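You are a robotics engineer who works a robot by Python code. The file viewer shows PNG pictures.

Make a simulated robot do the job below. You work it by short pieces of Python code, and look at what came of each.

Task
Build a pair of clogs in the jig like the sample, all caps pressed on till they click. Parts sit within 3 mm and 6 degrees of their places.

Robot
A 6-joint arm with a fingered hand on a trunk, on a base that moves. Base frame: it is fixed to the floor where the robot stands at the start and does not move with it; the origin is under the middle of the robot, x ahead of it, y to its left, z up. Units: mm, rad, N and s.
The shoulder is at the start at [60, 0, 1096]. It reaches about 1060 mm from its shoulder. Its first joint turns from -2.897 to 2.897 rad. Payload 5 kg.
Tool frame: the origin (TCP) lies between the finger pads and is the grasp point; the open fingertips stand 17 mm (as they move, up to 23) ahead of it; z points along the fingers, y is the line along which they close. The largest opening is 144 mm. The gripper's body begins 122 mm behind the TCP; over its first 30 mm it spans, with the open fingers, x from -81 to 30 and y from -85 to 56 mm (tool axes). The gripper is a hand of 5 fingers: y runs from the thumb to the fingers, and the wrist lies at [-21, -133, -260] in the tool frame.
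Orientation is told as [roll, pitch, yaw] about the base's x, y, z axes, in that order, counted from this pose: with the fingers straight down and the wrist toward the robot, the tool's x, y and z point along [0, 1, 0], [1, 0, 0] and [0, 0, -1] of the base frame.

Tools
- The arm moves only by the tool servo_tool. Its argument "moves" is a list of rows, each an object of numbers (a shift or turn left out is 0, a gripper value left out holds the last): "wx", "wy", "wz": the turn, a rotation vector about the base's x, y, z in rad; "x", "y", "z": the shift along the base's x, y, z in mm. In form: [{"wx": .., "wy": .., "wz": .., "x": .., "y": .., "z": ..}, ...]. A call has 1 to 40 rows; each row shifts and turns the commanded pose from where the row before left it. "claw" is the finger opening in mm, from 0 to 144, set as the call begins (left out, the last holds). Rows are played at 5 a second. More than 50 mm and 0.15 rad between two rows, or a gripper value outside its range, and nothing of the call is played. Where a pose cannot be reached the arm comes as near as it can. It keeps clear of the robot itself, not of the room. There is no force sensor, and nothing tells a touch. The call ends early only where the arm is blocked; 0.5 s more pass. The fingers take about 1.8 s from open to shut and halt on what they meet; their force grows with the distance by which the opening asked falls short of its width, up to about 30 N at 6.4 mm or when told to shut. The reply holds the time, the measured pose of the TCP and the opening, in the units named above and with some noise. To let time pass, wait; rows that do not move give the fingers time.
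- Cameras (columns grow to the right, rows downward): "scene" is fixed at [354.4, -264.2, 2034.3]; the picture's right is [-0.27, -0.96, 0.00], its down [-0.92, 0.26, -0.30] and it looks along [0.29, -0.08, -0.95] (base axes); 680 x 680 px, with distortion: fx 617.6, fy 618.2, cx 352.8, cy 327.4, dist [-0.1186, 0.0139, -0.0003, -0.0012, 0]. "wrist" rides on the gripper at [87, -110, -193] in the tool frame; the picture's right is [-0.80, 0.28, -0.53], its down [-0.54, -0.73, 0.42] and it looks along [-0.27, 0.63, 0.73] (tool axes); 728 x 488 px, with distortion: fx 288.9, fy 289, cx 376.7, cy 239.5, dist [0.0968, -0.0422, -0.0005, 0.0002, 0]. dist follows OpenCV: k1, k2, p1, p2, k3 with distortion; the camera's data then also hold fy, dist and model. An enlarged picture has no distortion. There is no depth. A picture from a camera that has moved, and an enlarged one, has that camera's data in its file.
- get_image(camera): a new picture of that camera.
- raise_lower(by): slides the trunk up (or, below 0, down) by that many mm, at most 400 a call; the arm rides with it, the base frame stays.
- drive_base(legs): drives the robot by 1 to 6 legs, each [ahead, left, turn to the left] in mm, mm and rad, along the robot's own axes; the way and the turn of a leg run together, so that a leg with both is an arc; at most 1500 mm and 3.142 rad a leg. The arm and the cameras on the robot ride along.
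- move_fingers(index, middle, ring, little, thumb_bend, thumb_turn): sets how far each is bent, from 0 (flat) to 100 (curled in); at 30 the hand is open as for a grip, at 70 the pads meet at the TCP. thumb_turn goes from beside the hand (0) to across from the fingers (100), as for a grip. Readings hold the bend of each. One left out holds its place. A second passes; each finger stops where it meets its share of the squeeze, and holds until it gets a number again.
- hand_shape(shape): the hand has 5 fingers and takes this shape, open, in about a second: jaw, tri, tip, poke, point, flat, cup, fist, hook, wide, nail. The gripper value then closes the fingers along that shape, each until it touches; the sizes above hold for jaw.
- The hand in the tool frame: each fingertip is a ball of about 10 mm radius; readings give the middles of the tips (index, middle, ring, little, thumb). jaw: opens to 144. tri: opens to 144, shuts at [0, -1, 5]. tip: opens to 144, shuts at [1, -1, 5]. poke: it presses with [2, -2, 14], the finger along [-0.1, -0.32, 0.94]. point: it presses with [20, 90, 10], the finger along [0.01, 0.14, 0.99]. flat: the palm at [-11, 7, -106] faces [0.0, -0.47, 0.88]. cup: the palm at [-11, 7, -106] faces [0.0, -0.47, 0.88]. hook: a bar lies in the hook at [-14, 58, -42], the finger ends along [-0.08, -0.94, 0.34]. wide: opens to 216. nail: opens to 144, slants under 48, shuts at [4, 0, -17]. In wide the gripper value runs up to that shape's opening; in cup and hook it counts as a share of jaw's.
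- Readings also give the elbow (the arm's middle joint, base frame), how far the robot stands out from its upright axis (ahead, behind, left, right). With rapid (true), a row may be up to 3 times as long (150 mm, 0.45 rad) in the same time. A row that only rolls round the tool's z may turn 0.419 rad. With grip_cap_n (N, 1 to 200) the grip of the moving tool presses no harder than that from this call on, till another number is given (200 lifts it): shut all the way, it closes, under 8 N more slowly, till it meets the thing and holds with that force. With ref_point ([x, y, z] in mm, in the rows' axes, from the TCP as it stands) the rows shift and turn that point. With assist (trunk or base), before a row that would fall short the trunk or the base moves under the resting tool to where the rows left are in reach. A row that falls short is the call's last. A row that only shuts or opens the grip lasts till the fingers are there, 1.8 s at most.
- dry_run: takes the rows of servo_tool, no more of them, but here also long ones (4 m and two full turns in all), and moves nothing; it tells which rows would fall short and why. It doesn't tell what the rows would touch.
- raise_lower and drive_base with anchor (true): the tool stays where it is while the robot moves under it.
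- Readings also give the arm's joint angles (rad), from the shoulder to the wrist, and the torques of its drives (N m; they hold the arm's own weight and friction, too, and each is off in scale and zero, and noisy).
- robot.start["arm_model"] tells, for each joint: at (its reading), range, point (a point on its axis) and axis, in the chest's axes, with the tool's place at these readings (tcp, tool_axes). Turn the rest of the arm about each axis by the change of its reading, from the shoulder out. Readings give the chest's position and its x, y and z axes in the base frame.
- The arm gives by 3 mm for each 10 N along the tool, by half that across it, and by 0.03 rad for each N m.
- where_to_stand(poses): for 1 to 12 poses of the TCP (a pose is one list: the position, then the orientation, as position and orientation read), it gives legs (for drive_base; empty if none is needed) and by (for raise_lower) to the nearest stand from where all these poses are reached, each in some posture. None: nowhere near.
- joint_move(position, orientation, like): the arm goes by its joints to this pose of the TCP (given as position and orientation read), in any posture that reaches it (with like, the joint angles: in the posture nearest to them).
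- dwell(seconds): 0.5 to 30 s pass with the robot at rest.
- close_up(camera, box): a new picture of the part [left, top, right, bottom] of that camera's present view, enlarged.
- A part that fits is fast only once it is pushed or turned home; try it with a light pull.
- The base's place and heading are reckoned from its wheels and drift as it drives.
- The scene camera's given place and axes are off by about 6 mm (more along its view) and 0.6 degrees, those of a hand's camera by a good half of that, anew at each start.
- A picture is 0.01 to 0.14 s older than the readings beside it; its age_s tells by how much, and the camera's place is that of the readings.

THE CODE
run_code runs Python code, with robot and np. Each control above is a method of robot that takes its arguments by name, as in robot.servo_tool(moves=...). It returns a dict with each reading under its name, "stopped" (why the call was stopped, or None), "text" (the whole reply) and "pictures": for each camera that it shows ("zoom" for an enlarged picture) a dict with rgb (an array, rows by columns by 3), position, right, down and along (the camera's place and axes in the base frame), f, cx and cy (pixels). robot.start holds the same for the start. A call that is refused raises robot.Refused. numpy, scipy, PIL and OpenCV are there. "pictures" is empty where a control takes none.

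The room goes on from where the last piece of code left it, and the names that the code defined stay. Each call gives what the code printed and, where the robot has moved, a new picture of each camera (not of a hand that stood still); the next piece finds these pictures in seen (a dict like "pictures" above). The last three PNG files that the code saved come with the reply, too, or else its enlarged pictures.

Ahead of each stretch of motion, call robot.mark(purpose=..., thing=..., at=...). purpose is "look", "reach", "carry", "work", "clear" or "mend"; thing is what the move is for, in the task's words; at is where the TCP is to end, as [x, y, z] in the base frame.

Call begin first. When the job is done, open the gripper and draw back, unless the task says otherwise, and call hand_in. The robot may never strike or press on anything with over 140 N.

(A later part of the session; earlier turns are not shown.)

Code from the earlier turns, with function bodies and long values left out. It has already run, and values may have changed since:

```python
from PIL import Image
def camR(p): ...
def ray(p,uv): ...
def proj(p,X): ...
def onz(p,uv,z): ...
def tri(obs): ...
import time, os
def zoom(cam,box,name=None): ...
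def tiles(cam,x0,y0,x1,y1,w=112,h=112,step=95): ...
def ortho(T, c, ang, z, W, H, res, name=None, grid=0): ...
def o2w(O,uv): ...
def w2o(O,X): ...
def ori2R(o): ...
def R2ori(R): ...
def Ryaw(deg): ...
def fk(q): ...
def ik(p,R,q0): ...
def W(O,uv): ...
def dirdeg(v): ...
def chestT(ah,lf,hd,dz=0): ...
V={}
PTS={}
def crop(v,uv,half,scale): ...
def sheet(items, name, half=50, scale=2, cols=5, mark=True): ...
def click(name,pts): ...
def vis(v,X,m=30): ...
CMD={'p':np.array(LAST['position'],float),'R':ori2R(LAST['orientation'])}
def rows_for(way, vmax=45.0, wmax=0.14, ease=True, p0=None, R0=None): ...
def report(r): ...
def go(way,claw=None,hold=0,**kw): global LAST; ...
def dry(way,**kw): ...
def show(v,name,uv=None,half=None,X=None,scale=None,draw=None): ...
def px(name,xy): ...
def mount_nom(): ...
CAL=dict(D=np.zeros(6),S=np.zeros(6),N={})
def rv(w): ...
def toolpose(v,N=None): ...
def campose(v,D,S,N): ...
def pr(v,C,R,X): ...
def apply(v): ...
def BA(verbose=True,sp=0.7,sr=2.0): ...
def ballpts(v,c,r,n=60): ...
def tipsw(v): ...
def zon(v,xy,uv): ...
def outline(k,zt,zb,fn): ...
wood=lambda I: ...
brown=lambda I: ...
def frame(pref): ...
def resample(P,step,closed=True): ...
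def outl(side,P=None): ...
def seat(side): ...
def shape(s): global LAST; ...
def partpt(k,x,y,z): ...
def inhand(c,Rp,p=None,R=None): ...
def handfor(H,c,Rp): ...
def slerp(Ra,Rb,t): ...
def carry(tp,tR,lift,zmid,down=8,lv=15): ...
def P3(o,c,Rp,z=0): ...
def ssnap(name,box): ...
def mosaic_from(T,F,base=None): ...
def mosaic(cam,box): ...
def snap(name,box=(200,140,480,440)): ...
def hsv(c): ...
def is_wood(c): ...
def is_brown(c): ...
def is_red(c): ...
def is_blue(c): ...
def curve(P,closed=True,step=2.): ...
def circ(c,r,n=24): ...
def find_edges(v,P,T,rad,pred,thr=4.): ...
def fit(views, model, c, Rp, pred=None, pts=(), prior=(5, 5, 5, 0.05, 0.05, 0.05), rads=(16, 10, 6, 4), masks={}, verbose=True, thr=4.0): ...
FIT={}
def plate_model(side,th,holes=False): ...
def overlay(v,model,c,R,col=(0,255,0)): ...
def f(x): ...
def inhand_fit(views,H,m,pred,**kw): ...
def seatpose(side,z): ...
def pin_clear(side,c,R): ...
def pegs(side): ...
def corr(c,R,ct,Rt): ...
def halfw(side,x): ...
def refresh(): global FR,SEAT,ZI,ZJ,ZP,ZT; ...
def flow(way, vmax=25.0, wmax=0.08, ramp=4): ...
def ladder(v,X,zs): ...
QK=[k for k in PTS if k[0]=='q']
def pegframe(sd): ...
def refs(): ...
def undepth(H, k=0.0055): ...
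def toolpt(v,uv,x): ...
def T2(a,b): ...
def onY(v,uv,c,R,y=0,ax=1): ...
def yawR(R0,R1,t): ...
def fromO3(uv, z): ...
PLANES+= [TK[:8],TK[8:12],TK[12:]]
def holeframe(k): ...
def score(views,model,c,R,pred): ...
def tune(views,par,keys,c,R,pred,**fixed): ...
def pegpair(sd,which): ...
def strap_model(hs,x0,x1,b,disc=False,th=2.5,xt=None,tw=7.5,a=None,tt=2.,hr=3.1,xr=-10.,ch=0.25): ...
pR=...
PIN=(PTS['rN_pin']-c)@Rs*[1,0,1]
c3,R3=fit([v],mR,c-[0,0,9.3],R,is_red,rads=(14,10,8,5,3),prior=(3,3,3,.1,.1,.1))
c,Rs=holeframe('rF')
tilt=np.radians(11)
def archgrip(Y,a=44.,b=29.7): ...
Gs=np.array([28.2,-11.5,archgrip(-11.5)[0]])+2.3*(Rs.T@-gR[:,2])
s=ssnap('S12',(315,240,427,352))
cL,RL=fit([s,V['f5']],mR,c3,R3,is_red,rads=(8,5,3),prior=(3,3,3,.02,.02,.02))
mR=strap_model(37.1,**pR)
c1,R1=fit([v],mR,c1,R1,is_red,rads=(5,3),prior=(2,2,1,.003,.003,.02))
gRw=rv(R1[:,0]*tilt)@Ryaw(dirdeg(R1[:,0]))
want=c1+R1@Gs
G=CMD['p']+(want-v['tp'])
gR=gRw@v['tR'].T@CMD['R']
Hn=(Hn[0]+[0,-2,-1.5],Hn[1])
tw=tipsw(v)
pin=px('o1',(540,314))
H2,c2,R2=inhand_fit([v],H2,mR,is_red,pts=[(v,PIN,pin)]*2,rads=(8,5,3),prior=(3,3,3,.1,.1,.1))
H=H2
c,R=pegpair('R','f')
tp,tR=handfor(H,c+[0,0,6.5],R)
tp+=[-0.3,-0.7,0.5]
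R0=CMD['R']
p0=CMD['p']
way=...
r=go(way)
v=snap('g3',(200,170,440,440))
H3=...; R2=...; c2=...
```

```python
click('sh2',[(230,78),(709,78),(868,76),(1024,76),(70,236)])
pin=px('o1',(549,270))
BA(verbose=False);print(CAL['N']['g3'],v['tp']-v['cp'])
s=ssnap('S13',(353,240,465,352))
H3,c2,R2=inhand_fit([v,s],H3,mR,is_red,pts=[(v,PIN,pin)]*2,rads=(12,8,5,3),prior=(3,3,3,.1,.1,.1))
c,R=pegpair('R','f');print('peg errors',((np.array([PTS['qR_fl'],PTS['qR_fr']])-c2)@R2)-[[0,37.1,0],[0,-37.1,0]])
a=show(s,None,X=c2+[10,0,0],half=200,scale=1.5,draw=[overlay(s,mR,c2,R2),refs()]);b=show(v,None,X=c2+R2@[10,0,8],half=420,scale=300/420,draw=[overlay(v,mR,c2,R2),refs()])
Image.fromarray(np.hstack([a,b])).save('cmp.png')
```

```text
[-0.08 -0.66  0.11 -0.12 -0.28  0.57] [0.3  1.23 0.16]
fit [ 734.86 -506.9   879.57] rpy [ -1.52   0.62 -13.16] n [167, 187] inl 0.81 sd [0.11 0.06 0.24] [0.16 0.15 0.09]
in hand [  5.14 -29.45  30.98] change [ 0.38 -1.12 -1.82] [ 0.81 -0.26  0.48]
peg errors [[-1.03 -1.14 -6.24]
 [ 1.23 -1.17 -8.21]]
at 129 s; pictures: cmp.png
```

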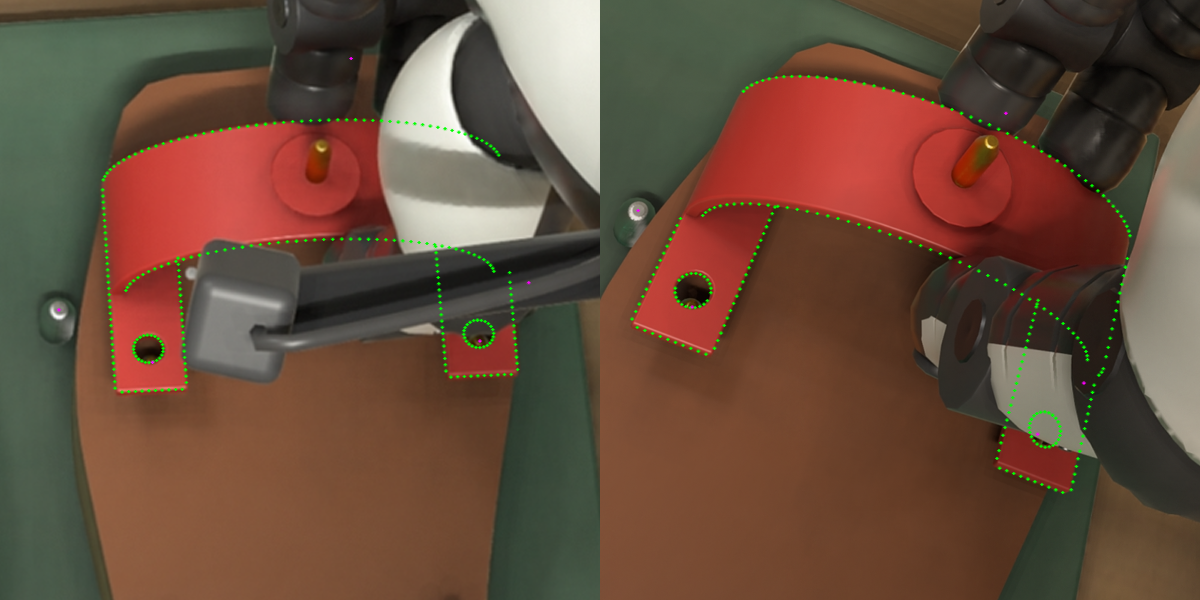

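```python
tp,tR=corr(c2,R2,c,R);print(tp-CMD['p'],np.degrees(R2ori(tR)))
r=go([(tp+[0,0,4.5],tR),(tp+[0,0,-7.8],None,2.1)])
v=snap('g4',(250,230,420,410))
H4,c3,R3=inhand_fit([v],H3,mR,is_red,rads=(10,8,5,3),prior=(3,3,3,.1,.1,.1))
show(v,'o1',X=c3+R3@[10,0,8],half=420,draw=[overlay(v,mR,c3,R3),refs()]);
```

```text
[-0.17 -1.24 -7.24] [ 12.03  -0.11 -13.43]
t 130.5 cmd [ 760.  -527.6  893.8] meas-cmd [-0.8 -0.5  1.8] [-1. -2. -5.] open 20.4 stop None tq [-1.75, -24.68, 0.46, -8.98, 1.62, -0.39, -0.09]
fit [ 734.44 -509.71  863.31] rpy [ -0.32  -0.93 -11.16] n [156] inl 0.85 sd [0.12 0.07 0.25] [0.57 0.23 0.18]
in hand [  4.76 -28.42  32.2 ] change [-0.39  1.03  1.22] [-1.06 -0.26 -0.29]
at 131 s; pictures: scene, wrist, o1.png
```

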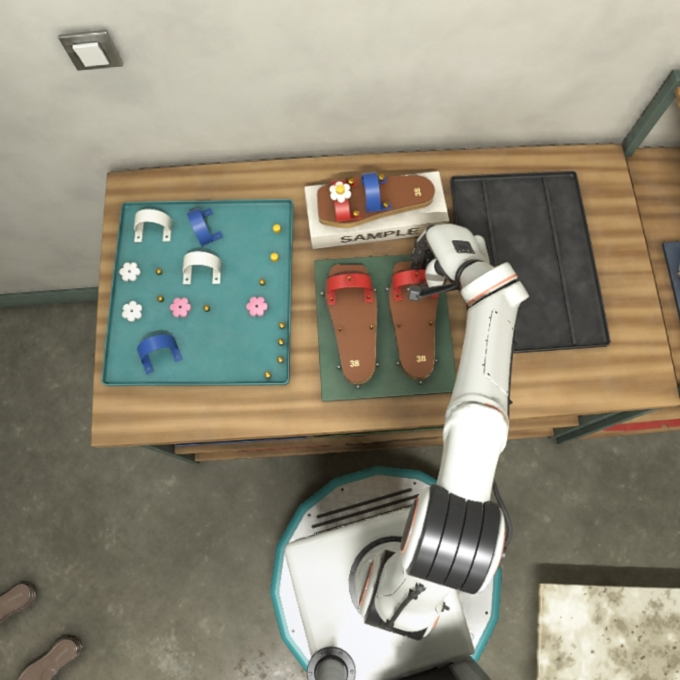

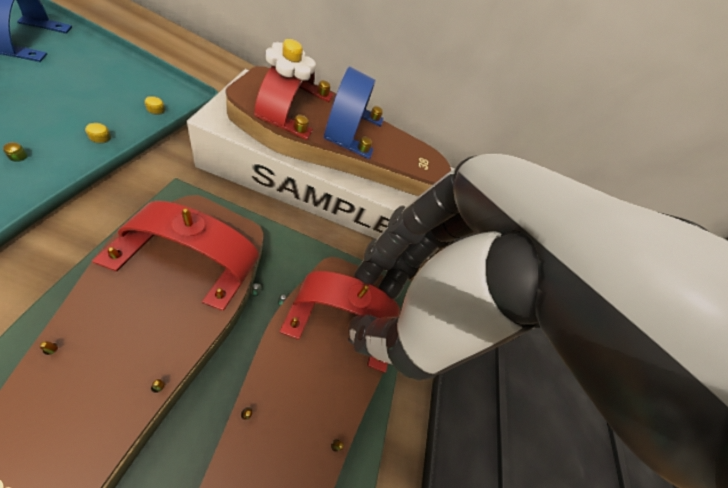

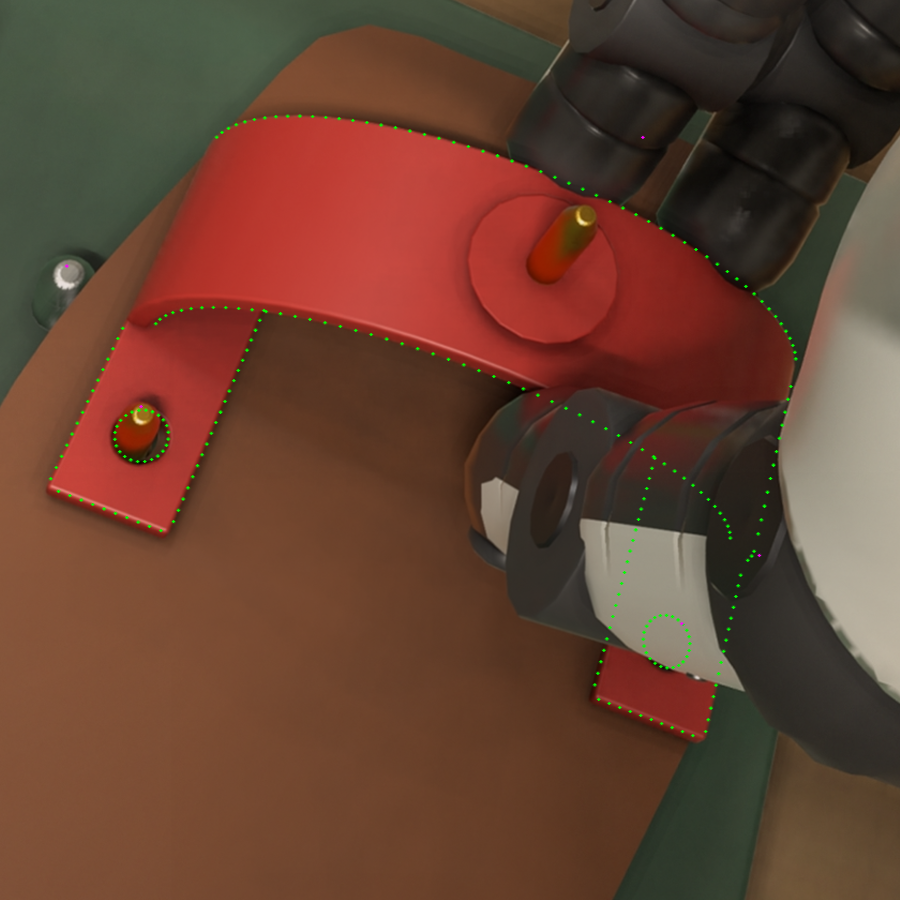

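```python
robot.mark(purpose='clear',thing='second red strap',at=(CMD['p']+[0,0,45]).tolist())
r=go([],claw=46,hold=1)
# gold and yellow caps from the first scene picture
CAP={}
for n,uv in dict(g1=(831,541),g2=(554,678),g3=(312,623),g4=(291,473),g5=(874,1025),g6=(935,949),g7=(936,857),g8=(938,773),y1=(892,404),y2=(899,239)).items():
    CAP[n]=fromO3(uv,836.3 if n[0]=='g' else 838);print(n,CAP[n])
p0,R0=CMD['p'],CMD['R'];gR=Ryaw(63);G=CAP['g1']*[1,1,0]+[0,0,875]
way=flow([(p0-32*R0[:,2],None,16),(p0+[0,25,58],yawR(R0,gR,0.15)),([790,-380,955],yawR(R0,gR,0.6))],vmax=45,wmax=0.13,ramp=2)
way=flow([(p0-32*R0[:,2],None,16),(p0+[0,25,58],yawR(R0,gR,0.15)),([785,-380,955],yawR(R0,gR,0.6)),(G+[-15,-35,45],gR),(G,gR,25)],vmax=45,wmax=0.13,ramp=2)
print(len(way),dry(way))
r=go(way[:4])
robot.mark(purpose='reach',thing='gold cap',at=(G-[0,0,50]).tolist())
shape('nail')
r=go(way[4:],claw=24);print(r['fingertips'],r['joint angles'],r['bend'])
v=snap('h1',(250,200,460,420));s=ssnap('S14',(215,200,327,312))
tw=tipsw(v)
show(v,'o1',X=v['tp']+[0,0,0],half=450,draw=[(ballpts(v,t,10),(0,255,0)) for t in tw[[0,4]]]+[([CAP['g1']],(255,0,255))]);
show(s,'o2',X=v['tp']+[0,0,20],half=220,draw=[(ballpts(s,t,10),(0,255,0)) for t in tw[[0,4]]]+[([CAP['g1']],(255,0,255))]);
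```

```text
t 132.2 cmd [ 760.  -527.6  893.8] meas-cmd [ 0.4 -0.4 -0.2] [-1. -2. -5.] open 47.2 stop None tq [-1.02, -26.04, -0.09, -9.81, 1.66, -0.39, 0.11]
g1 [ 856.56 -213.75  836.3 ]
g2 [831.33 -89.79 836.3 ]
g3 [878.12   0.16 836.3 ]
g4 [939.35  -7.31 836.3 ]
g5 [ 661.05 -180.15  836.3 ]
g6 [ 684.74 -212.28  836.3 ]
g7 [ 720.98 -222.3   836.3 ]
g8 [ 753.94 -231.88  836.3 ]
y1 [ 903.41 -252.21  838.  ]
y2 [ 967.51 -272.15  838.  ]
20 every row is in reach
fingertips at the last pose, as now bent (base frame): [[860.0, -178.0, 869.0], [882.0, -189.0, 869.0], [883.0, -238.0, 953.0], [898.0, -247.0, 963.0], [841.0, -243.0, 870.0]]
t 133.5 cmd [ 758.8 -524.2  939.9] meas-cmd [-1.1  0.6 -0.2] [-3. -3. -6.] open 47.7 stop None tq [-0.29, -25.61, -0.08, -10.15, 1.94, -0.34, -0.09]
t 134.4 cmd [ 758.8 -524.2  939.9] meas-cmd [-1.2  0.4 -0.5] [ 1. -0. -5.] open 136.0 stop None tq [-1.32, -25.78, 0.9, -10.46, 1.88, -0.48, -0.1]
[[0.3, 79.6, 4.2], [-12.8, -4.5, -61.6], [-34.8, -9.2, -77.8], [-51.0, -12.0, -88.1], [-0.6, -81.2, 3.3]] [31.0, 91.0, 95.0, 96.0, 31.0, 97.0]
t 138.2 cmd [ 856.6 -213.8  875. ] meas-cmd [-0.4  1.6 -0.7] [ 3.  1. -7.] open 23.9 stop None tq [-1.04, -34.41, 0.26, -9.31, 2.84, 0.39, 0.02]
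[[4.3, 22.6, -14.4], [-11.7, -5.1, -67.1], [-34.8, -9.2, -77.8], [-52.4, -11.0, -88.4], [2.8, -23.8, -18.0]] [0.054, 0.525, 0.0, 1.482, 0.417, 1.138, -1.822] [72.0, 93.0, 95.0, 96.0, 48.0, 100.0]
at 138 s; pictures: scene, wrist, o1.png, o2.png
```

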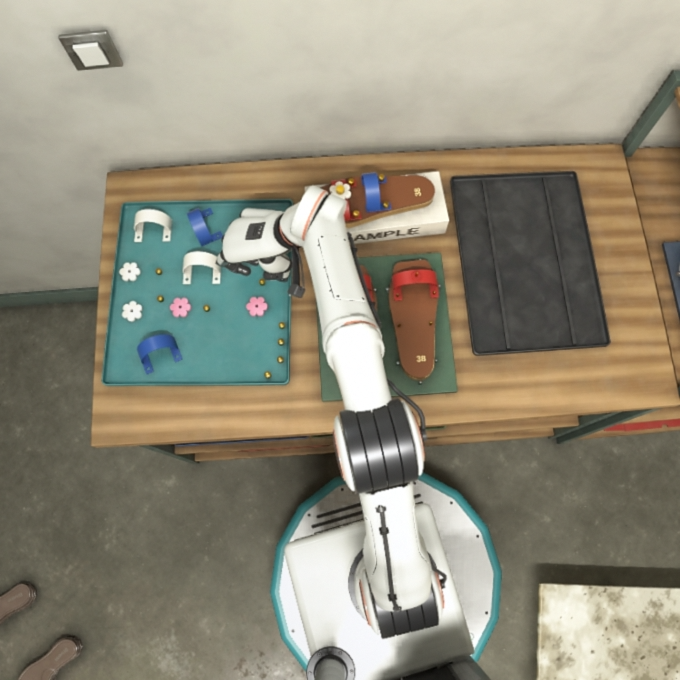

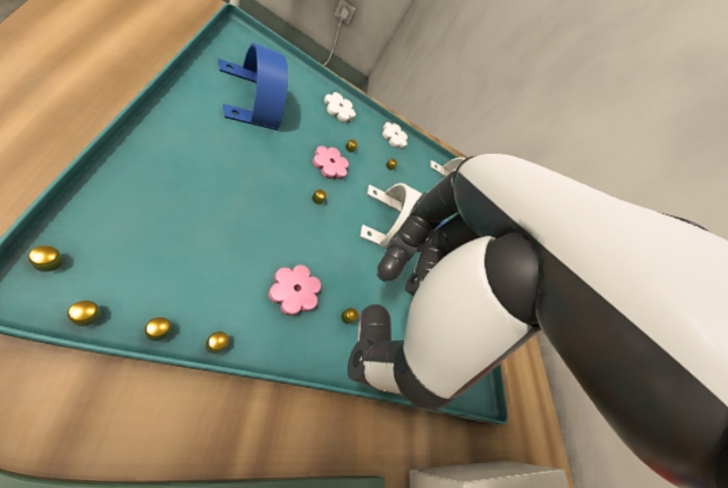

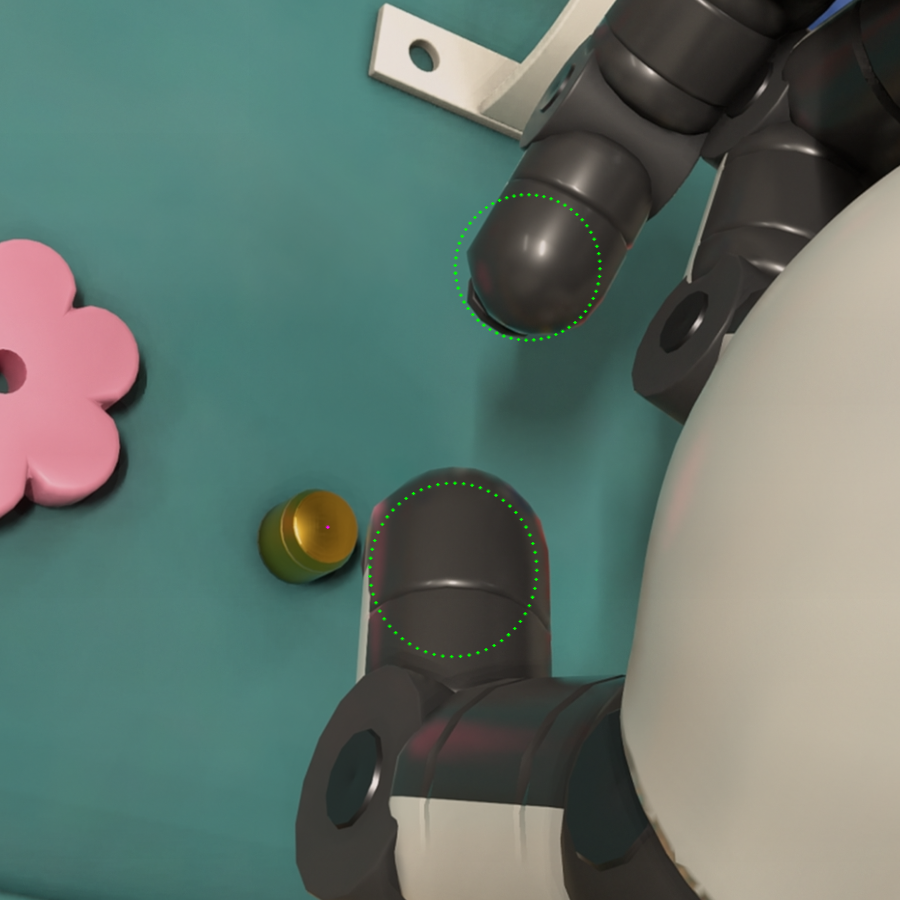

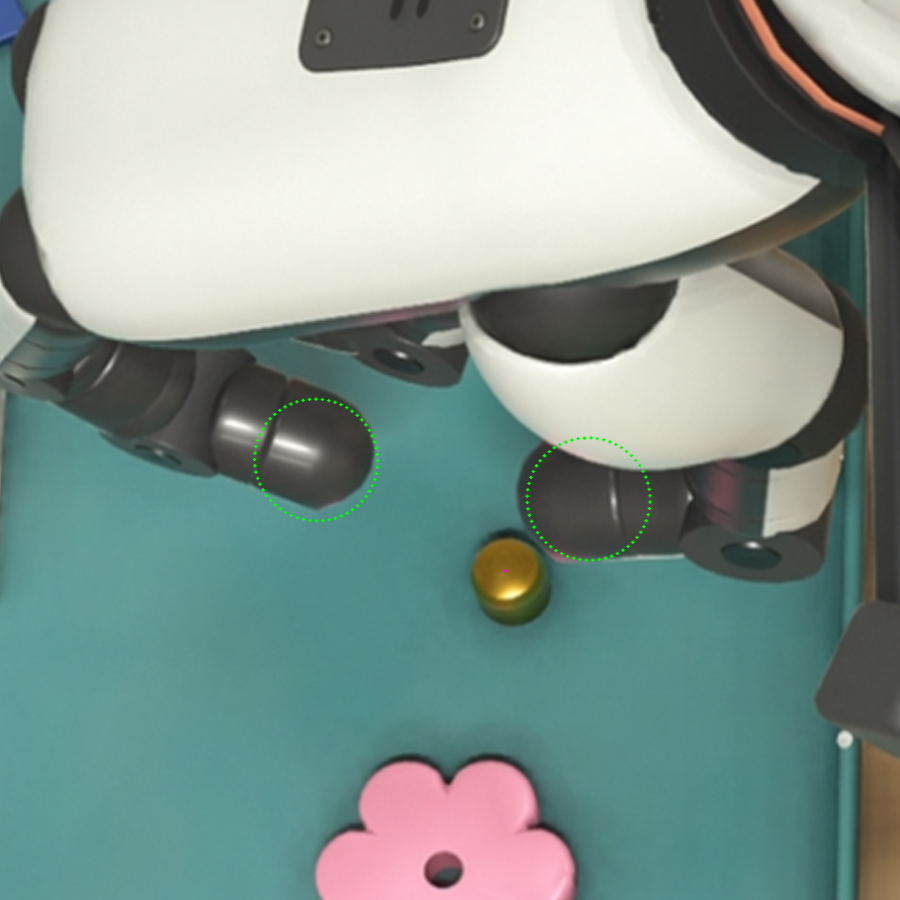

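```python
def tt_(a,b):
    X,e=tri([(v,px('o1',a)),(s,px('o2',b))]);return (v['tR'].T@(X-v['tp'])).round(1),e
print('thumb IP',tt_((354,779),(752,553)),'index DIP',tt_((557,88),(158,454)),'middle',tt_((685,322),(399,359)))
print('index ball',tt_((540,262),(320,452)),'thumb ball',tt_((456,558),(580,500)))
print('cap',tri([(v,px('o1',(324,527))),(s,px('o2',(507,570)))]),'flower',tri([(v,px('o1',(5,371))),(s,px('o2',(444,869)))]),PTS['fP2'])
a=show(v,'ca',X=CAP['g1']-[0,0,4],half=75,scale=4);b=show(s,'cb',X=CAP['g1']-[0,0,4],half=37.5,scale=8)
os.remove('ca.png');os.remove('cb.png');Image.fromarray(np.hstack([a,b])).save('cmp.png')
u=V['c4'];X=CAP['g7']-[0,0,4]
a=show(u,None,X=X,half=60,scale=5,draw=[(np.array([CAP['g7']*[1,1,0]+[0,0,z] for z in (826,828,830,832,834,836,838)]),(255,0,255))]);b=show(V['g3'],None,X=[940,-435,912],half=60,scale=5)
Image.fromarray(np.hstack([a,b])).save('cmp2.png')
```

```text
thumb IP (array([  8.8, -53.4, -23.9]), [0.3, 0.3]) index DIP (array([ 12.1,  45.9, -22.6]), [0.3, 0.3]) middle (array([ -4.3,   6.2, -44.4]), [0.3, 0.3])
index ball (array([  4.6,  21.1, -18.9]), [0.1, 0.1]) thumb ball (array([  3.4, -22.8, -18.8]), [0.2, 0.2])
cap (array([ 856.2 , -214.  ,  836.44]), [0.3, 0.3]) flower (array([ 806.63, -191.67,  835.31]), [0.2, 0.2]) [ 807.52 -191.36  832.73]
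at 138 s; pictures: cmp.png, cmp2.png
```

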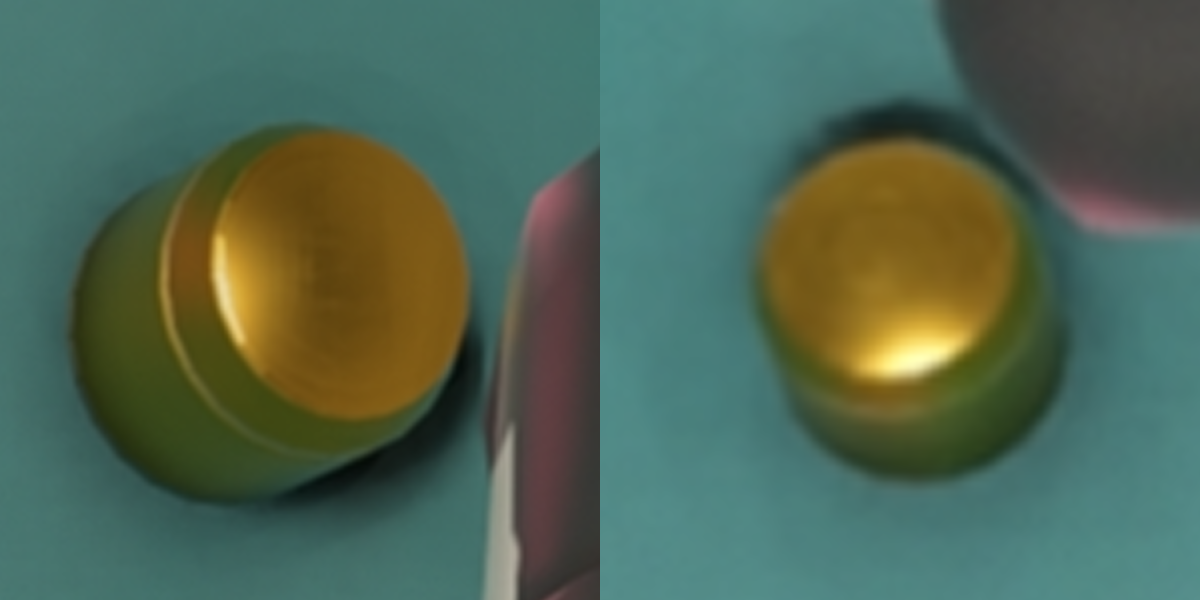

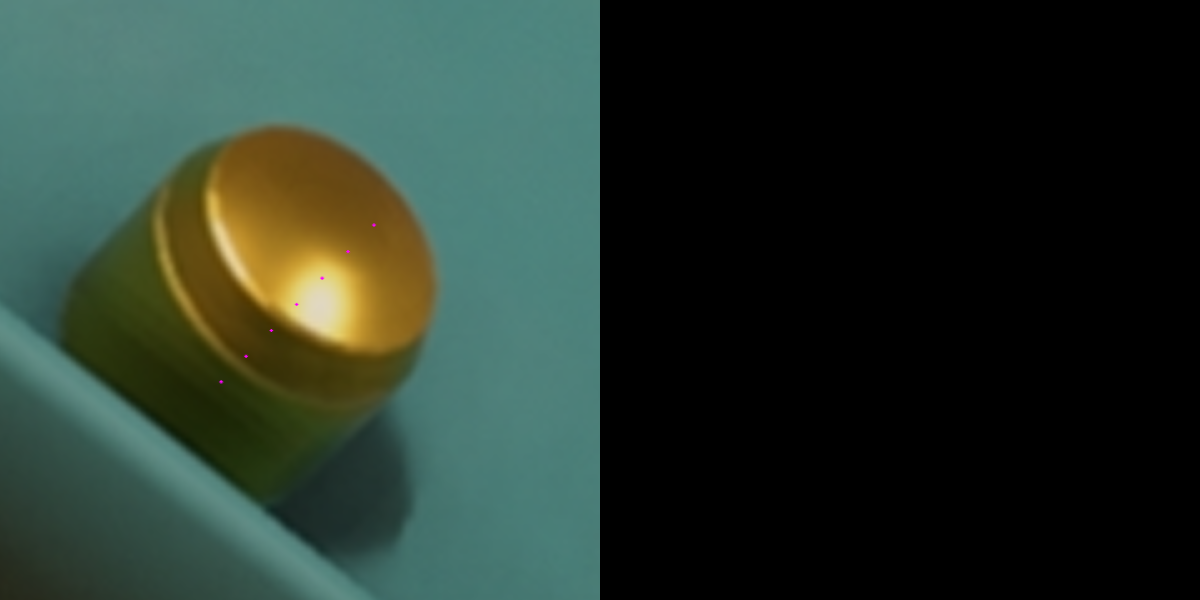

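```python
ZF=824.7
G=CAP['g1']*[1,1,0]+[0,0,ZF+16]
robot.mark(purpose='reach',thing='gold cap',at=G.tolist())
shape('tip')
r=go([(G+[0.4,-1,17],None,6)],claw=24,hold=3);print(r['fingertips'],r['bend'])
v=snap('h2',(280,220,420,380));s=ssnap('S15',(215,200,327,312))
tw=tipsw(v)
show(v,'o1',X=v['tp']+[0,0,-8],half=330,draw=[(ballpts(v,t,10),(0,255,0)) for t in tw[[0,4]]]+[([CAP['g1'],PTS['fP2']],(255,0,255))]);
show(s,'o2',X=v['tp']+[0,0,-8],half=170,draw=[(ballpts(s,t,10),(0,255,0)) for t in tw[[0,4]]]+[([CAP['g1'],PTS['fP2']],(255,0,255))]);
```

```text
t 139.2 cmd [ 856.6 -213.8  875. ] meas-cmd [-0.5  1.9 -0.8] [1. 0. 3.] open 129.0 stop None tq [-1.25, -34.22, 0.61, -10.25, 2.9, 0.52, 0.1]
[[0.1, 79.3, 3.9], [-11.7, -5.1, -67.1], [-34.8, -9.2, -77.8], [-52.4, -11.0, -88.4], [1.0, -80.3, 2.7]] [31.0, 93.0, 95.0, 96.0, 34.0, 98.0]
t 140.9 cmd [ 857.  -214.8  857.7] meas-cmd [ 0.   1.2 -0.8] [2. 1. 0.] open 32.8 stop None tq [-1.21, -33.98, 0.02, -10.08, 2.85, 0.52, 0.07]
[[0.0, 24.8, 5.8], [-11.7, -5.1, -67.1], [-34.8, -9.2, -77.8], [-52.4, -11.0, -88.4], [-0.2, -29.5, 4.0]] [61.0, 93.0, 95.0, 96.0, 60.0, 100.0]
at 141 s; pictures: scene, wrist, o1.png, o2.png
```

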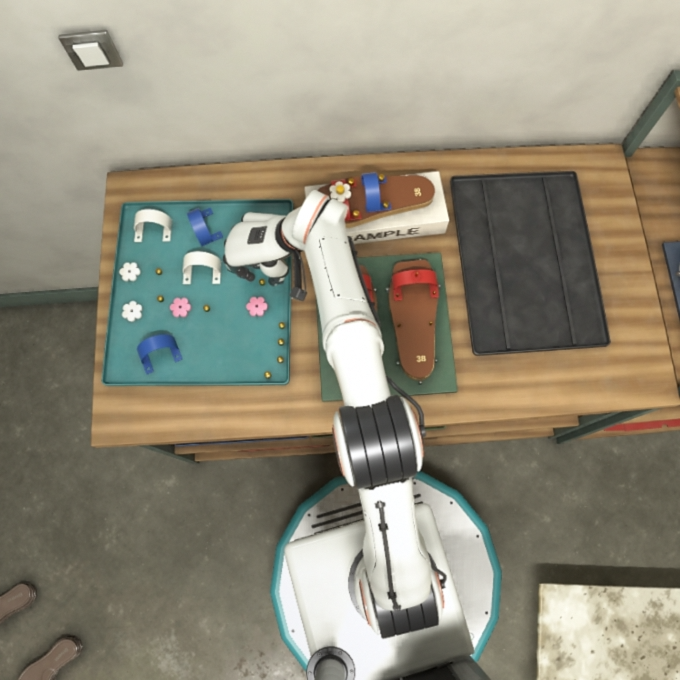

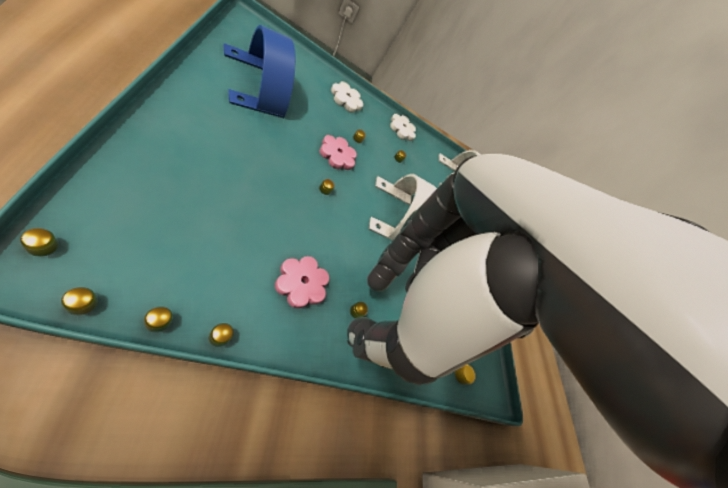

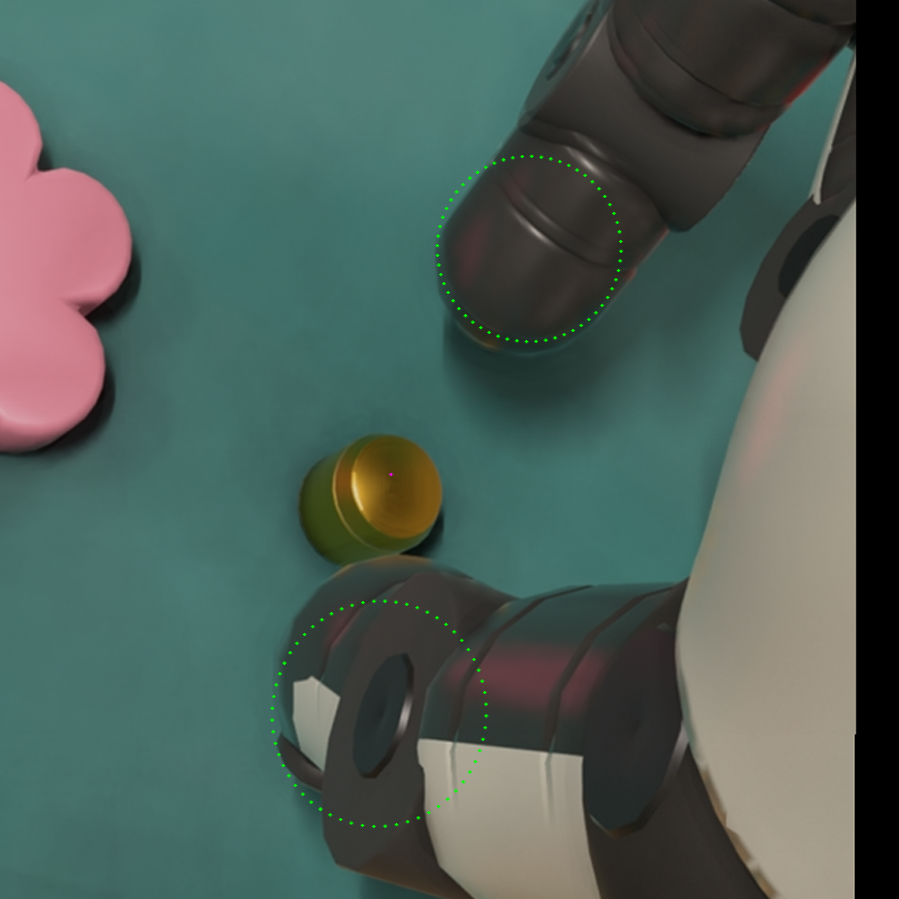

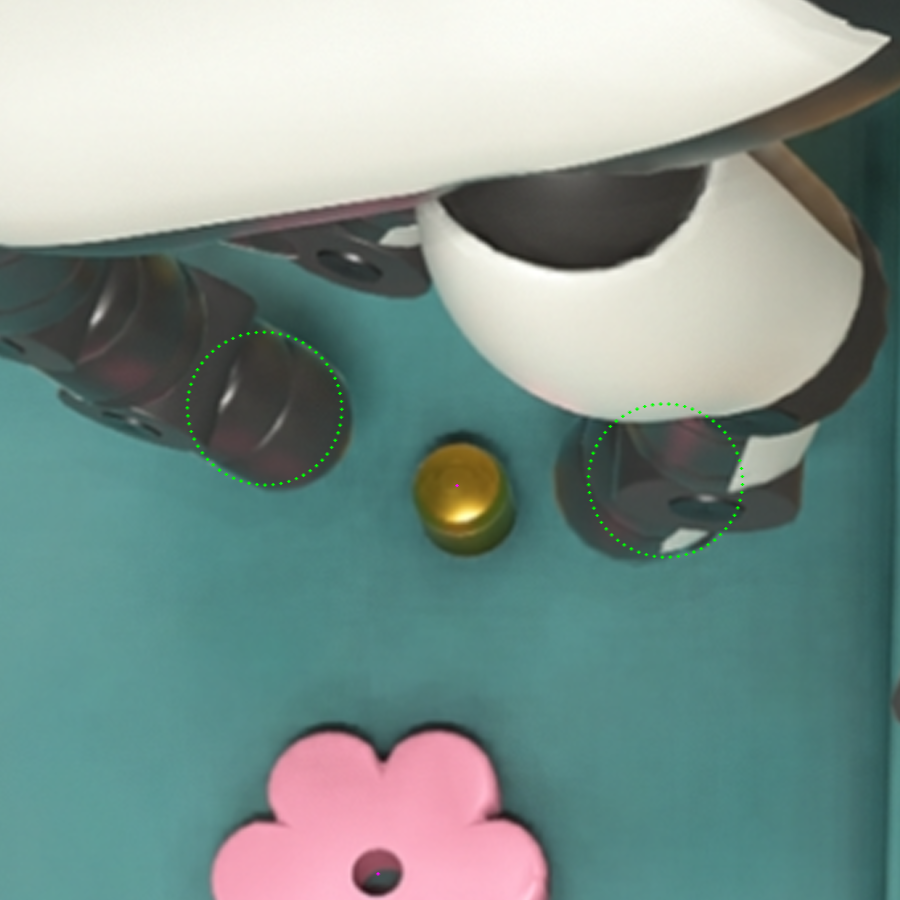

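```python
def is_gold(c): h=hsv(c);return (h[:,0]>12)&(h[:,0]<52)&(h[:,1]>120)&(h[:,2]>22)
def cap_model(r=6.0,h=11.7,rt=5.3,hr=8.5):
    top=circ([0,0,h],rt,36);ring=circ([0,0,hr],r-0.1,36);bot=circ([0,0,0.2],r,36)
    def m(v,c,R):
        cam=R.T@(v['position']-c);d=cam[:2]/np.linalg.norm(cam[:2]);L=[top]
        k=bot[0][:,:2]@d>0.1*r;L+=[(bot[0][k],bot[1][k])]
        k=ring[0][:,:2]@d>-0.2*r;L+=[(ring[0][k],ring[1][k])]
        for sg in (1,-1):
            e=sg*r*np.array([-d[1],d[0]]);L.append(curve([[*e,1],[*e,hr]],False,1.))
        return np.vstack([l[0] for l in L]),np.vstack([l[1] for l in L])
    return m
mC=cap_model()
I3=np.eye(3)
def capfit(views,c,R=I3,prior=(3,3,.01,1e-4,1e-4,1e-4),rads=(14,8,5,3),m=None,**kw):
    return fit(views,m or mC,c,R,is_gold,prior=prior,rads=rads,thr=2.5,**kw)
c0=onz(v,px('o1',(396,486)),ZF+11.7)-[0,0,11.7]
c1,_=capfit([v],c0);cs,_=capfit([s],CAP['g1']-[0,0,11.6])
a=show(v,None,X=c1+[0,0,6],half=75,scale=4,draw=[overlay(v,mC,c1,I3)]);b=show(s,None,X=cs+[0,0,6],half=37.5,scale=8,draw=[overlay(s,mC,cs,I3)])
Image.fromarray(np.hstack([a,b])).save('cmp.png')
print('cap in tool',v['tR'].T@(c1-v['tp']),v['tp']-v['cp'])
want=c1+Ryaw(63)@[0,1.0,0];want[2]=ZF+15.3
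G=CMD['p']+(want-v['tp']);G[2]=ZF+15.8;print(G)
r=go([(G+[0,0,5],None,7),(G,None,2.5)]);print(r['fingertips'])
r=go([],claw=0,grip_cap_n=6,hold=6);print(r['fingertips'])
v=snap('h3',(310,250,430,350));s=ssnap('S16',(215,200,327,312))
def pair(v,s,X,name,draw_v=[],draw_s=[],half=130):
    a=show(v,'pa',X=X,half=half,scale=300/half,draw=draw_v);b=show(s,'pb',X=X,half=half*0.42,scale=300/(half*0.42),draw=draw_s)
    os.remove('pa.png');os.remove('pb.png');n=min(len(a),len(b));Image.fromarray(np.hstack([a[:n],b[:n]])).save(name+'.png')
pair(v,s,c1+[0,0,8],'cmp2',half=150)
```

```text
fit [ 857.22 -214.95  824.7 ] rpy [ 0. -0.  0.] n [81] inl 0.62 sd [0.08 0.07 0.01] [0.01 0.01 0.01]
fit [ 856.71 -213.67  824.7 ] rpy [ 0. -0.  0.] n [79] inl 0.59 sd [0.12 0.09 0.01] [0.01 0.01 0.01]
cap in tool [-1.02  0.08 32.33] [-0.67  0.14 -0.67]
[ 858.34 -214.2   840.5 ]
t 142.3 cmd [ 858.3 -214.2  840.5] meas-cmd [-1.2  0.9  1.7] [4. 0. 0.] open 25.3 stop None tq [-0.55, -31.84, 0.71, -8.57, 2.04, 0.26, -0.06]
[[0.5, 22.5, 5.5], [-11.7, -5.1, -67.1], [-35.4, -10.6, -79.5], [-51.6, -12.0, -88.0], [0.3, -22.9, 4.1]]
t 144.1 cmd [ 858.3 -214.2  840.5] meas-cmd [-0.9  1.   2.2] [ 6. -2. -1.] open 6.2 stop None tq [-0.43, -30.98, 0.33, -8.18, 1.57, 0.33, -0.03]
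[[1.3, 11.8, 5.6], [-12.6, -4.6, -75.4], [-35.4, -10.1, -85.9], [-52.3, -9.6, -94.3], [-0.3, -14.8, 3.8]]
at 144 s; pictures: scene, wrist, cmp.png, cmp2.png
```

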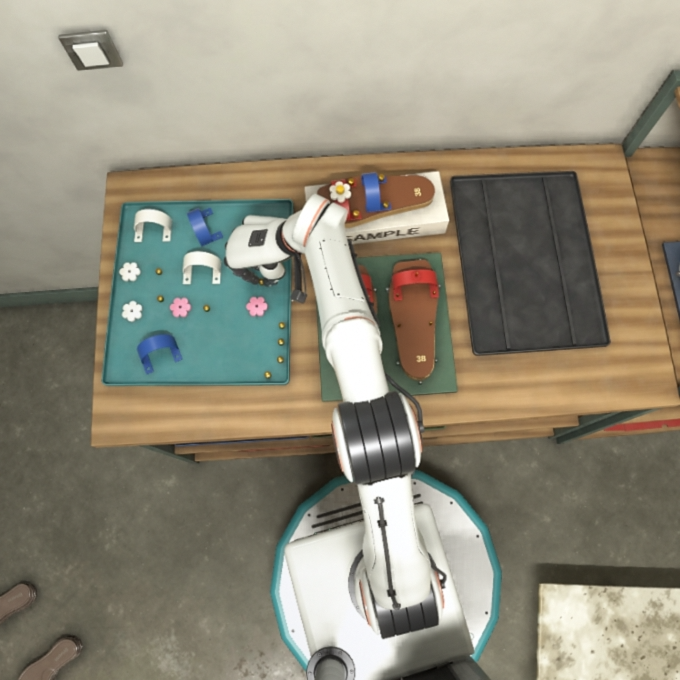

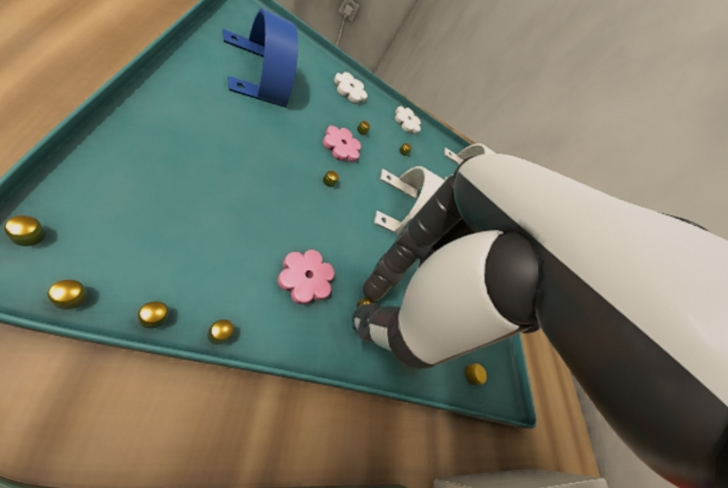

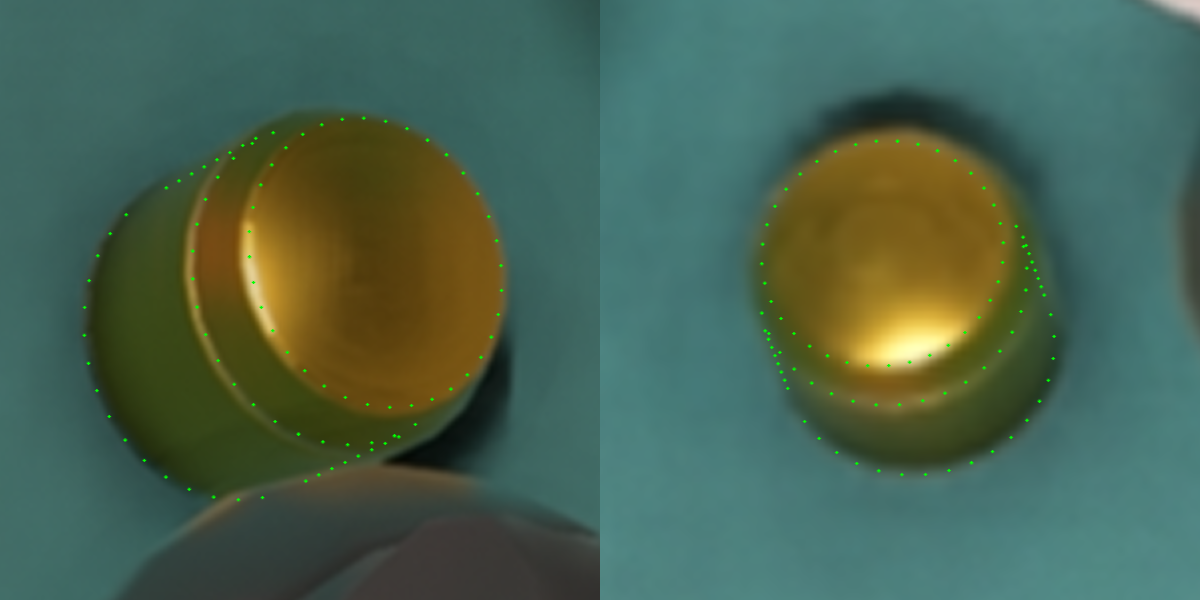

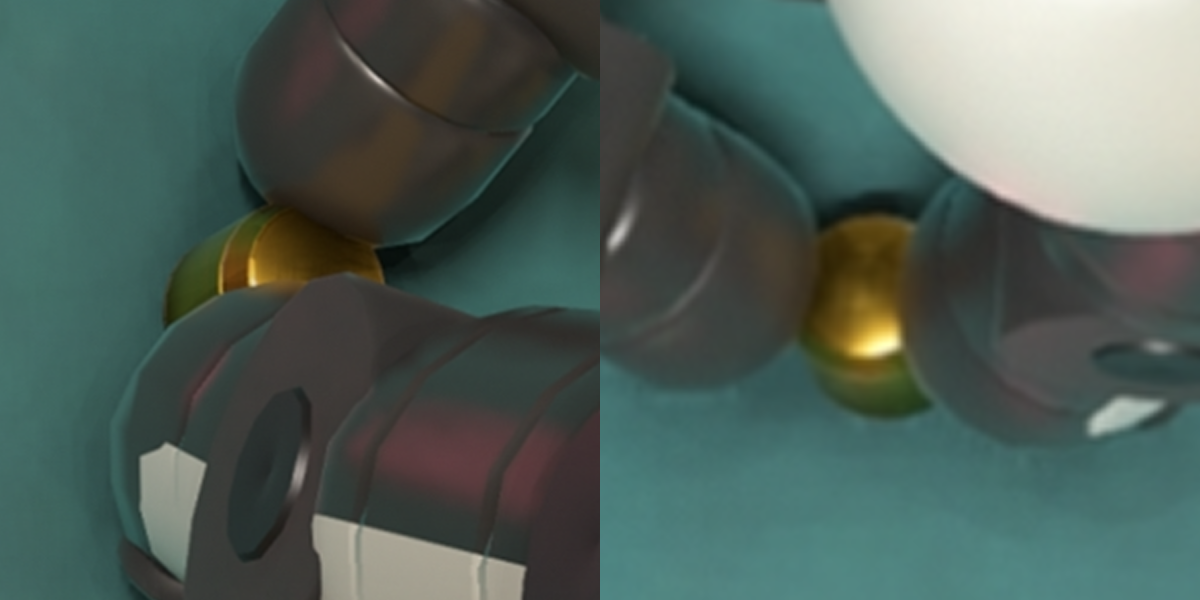

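```python
robot.mark(purpose='carry',thing='gold cap',at=[767.,-341.,882.])
r=go([(G+[0,0,9],None,1.5)],hold=1);print(r['fingertips'])
v=snap('h4',(310,250,430,350));s=ssnap('S17',(215,200,327,312))
pair(v,s,v['tp']+[0,0,-10],'cmp2',half=150)
```

```text
t 145.8 cmd [ 858.3 -214.2  849.5] meas-cmd [-1.1  1.5 -0.5] [2. 1. 0.] open 6.1 stop None tq [-0.44, -35.13, 0.46, -9.42, 2.88, 0.38, 0.04]
[[2.0, 12.2, 5.5], [-11.8, -4.9, -78.1], [-36.2, -7.3, -89.6], [-51.9, -9.0, -97.2], [-0.3, -14.8, 3.8]]
at 146 s; pictures: scene, wrist, cmp2.png
```

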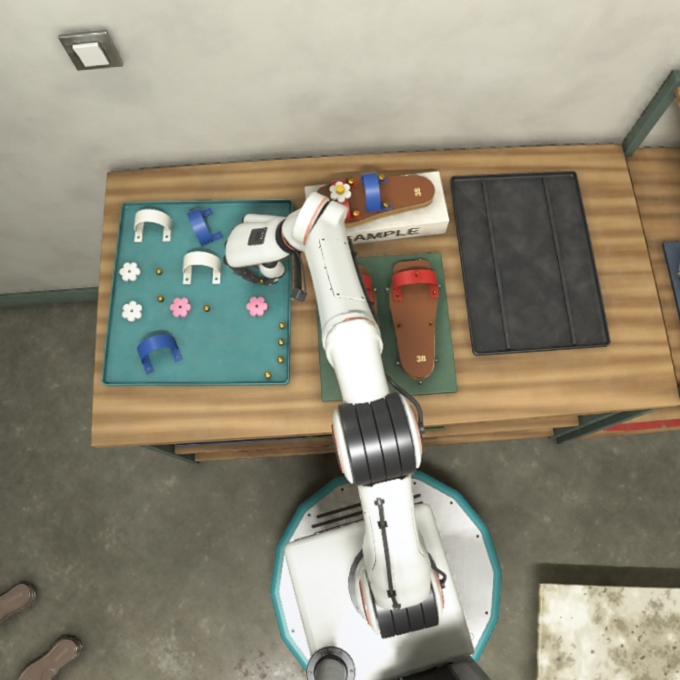

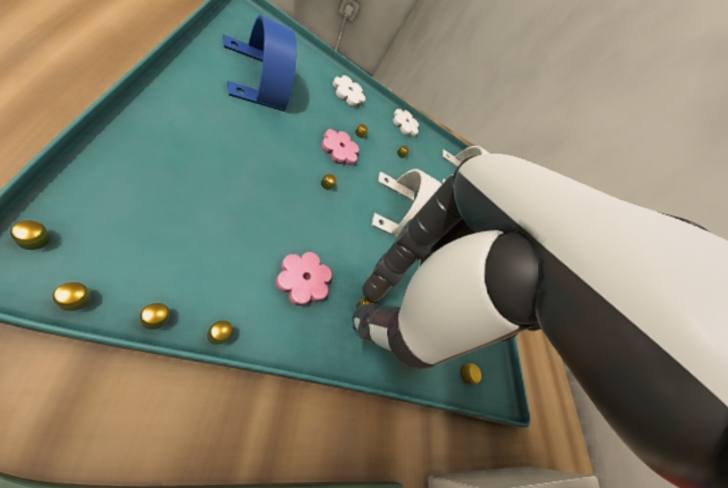

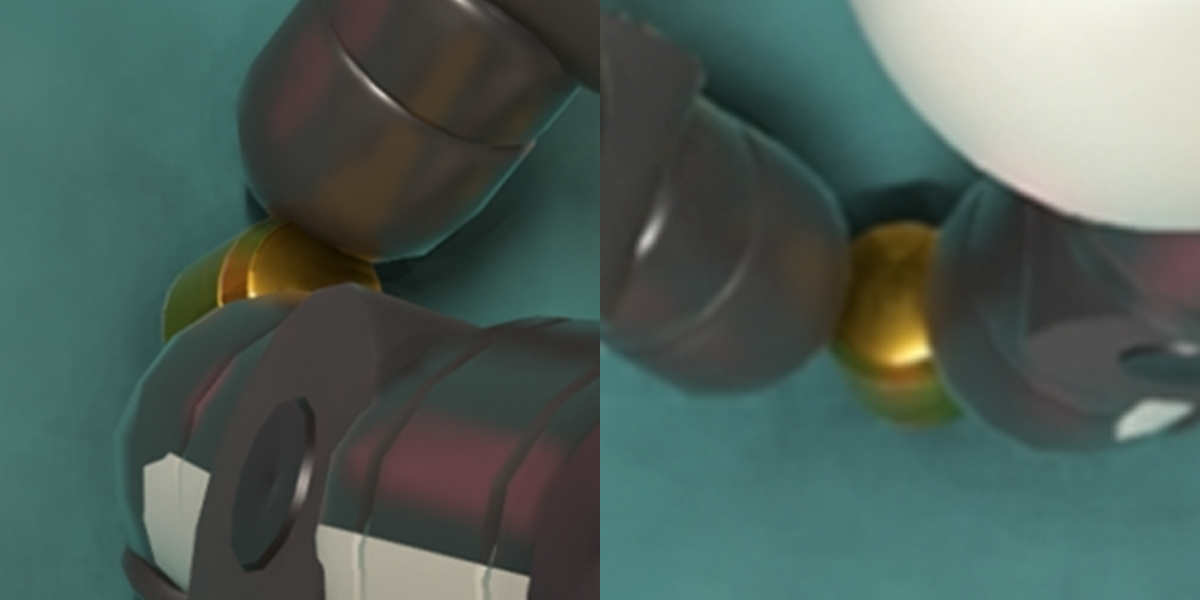

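```python
mC=cap_model(6.0,11.7,5.45,8.6)
def capmask(v,y0=-3.5,y1=4.):
    # keep the parts of the cap that the two fingertips leave free
    def f(P,e): return np.abs((P@FIT['R'].T)@v['tR'][:,1]-0.3)<3.6
    return f
X,e=tri([(v,px('pa',(315,280))),(s,px('pb',(300,293)))]);print(X,e,v['tR'].T@(X-v['tp']))
c0=onz(v,px('pa',(315,280)),v['tp'][2]-5.9)-[0,0,11.7];print(v['tR'].T@(c0-v['tp']))
H=(v['tR'].T@(c0-v['tp']),v['tR'].T)
pg=PTS['qL_fl'];tR=CMD['R'];tp=pg+[0,0,3.5]-tR@H[0]+[0.3,-0.7,0.5];print(tp)
p0=CMD['p']
way=flow([(p0+[-6,-4,28],None,18),(tp+[2,55,26],None),(tp+[-3,8,18],None,25),(tp,tR,10)],vmax=35,ramp=2)
r=go(way);print(r['fingertips'])
v=snap('h5',(250,240,430,400));s=ssnap('S18',(290,230,402,342))
pair(v,s,v['tp']+[0,0,-16],'cmp2',half=150,draw_v=[refs()],draw_s=[refs()])
show(v,'o1',X=v['tp']+[0,0,-16],half=600,draw=[refs()]);
```

```text
[ 855.73 -214.04  844.23] [0.2, 0.2] [ 1.62 -1.13  4.42]
[ 1.15 -0.31 17.6 ]
[ 769.98 -342.32  893.97]
t 148.3 cmd [ 770.  -342.3  894. ] meas-cmd [-0.4  0.1  0. ] [3. 3. 0.] open 6.1 stop None tq [-1.4, -28.82, 0.63, -8.65, 3.05, 0.77, 0.05]
[[2.0, 12.2, 5.5], [-11.8, -4.9, -78.1], [-36.2, -7.3, -89.6], [-51.9, -9.0, -97.2], [-0.3, -14.8, 3.8]]
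at 148 s; pictures: scene, wrist, cmp2.png, o1.png
```

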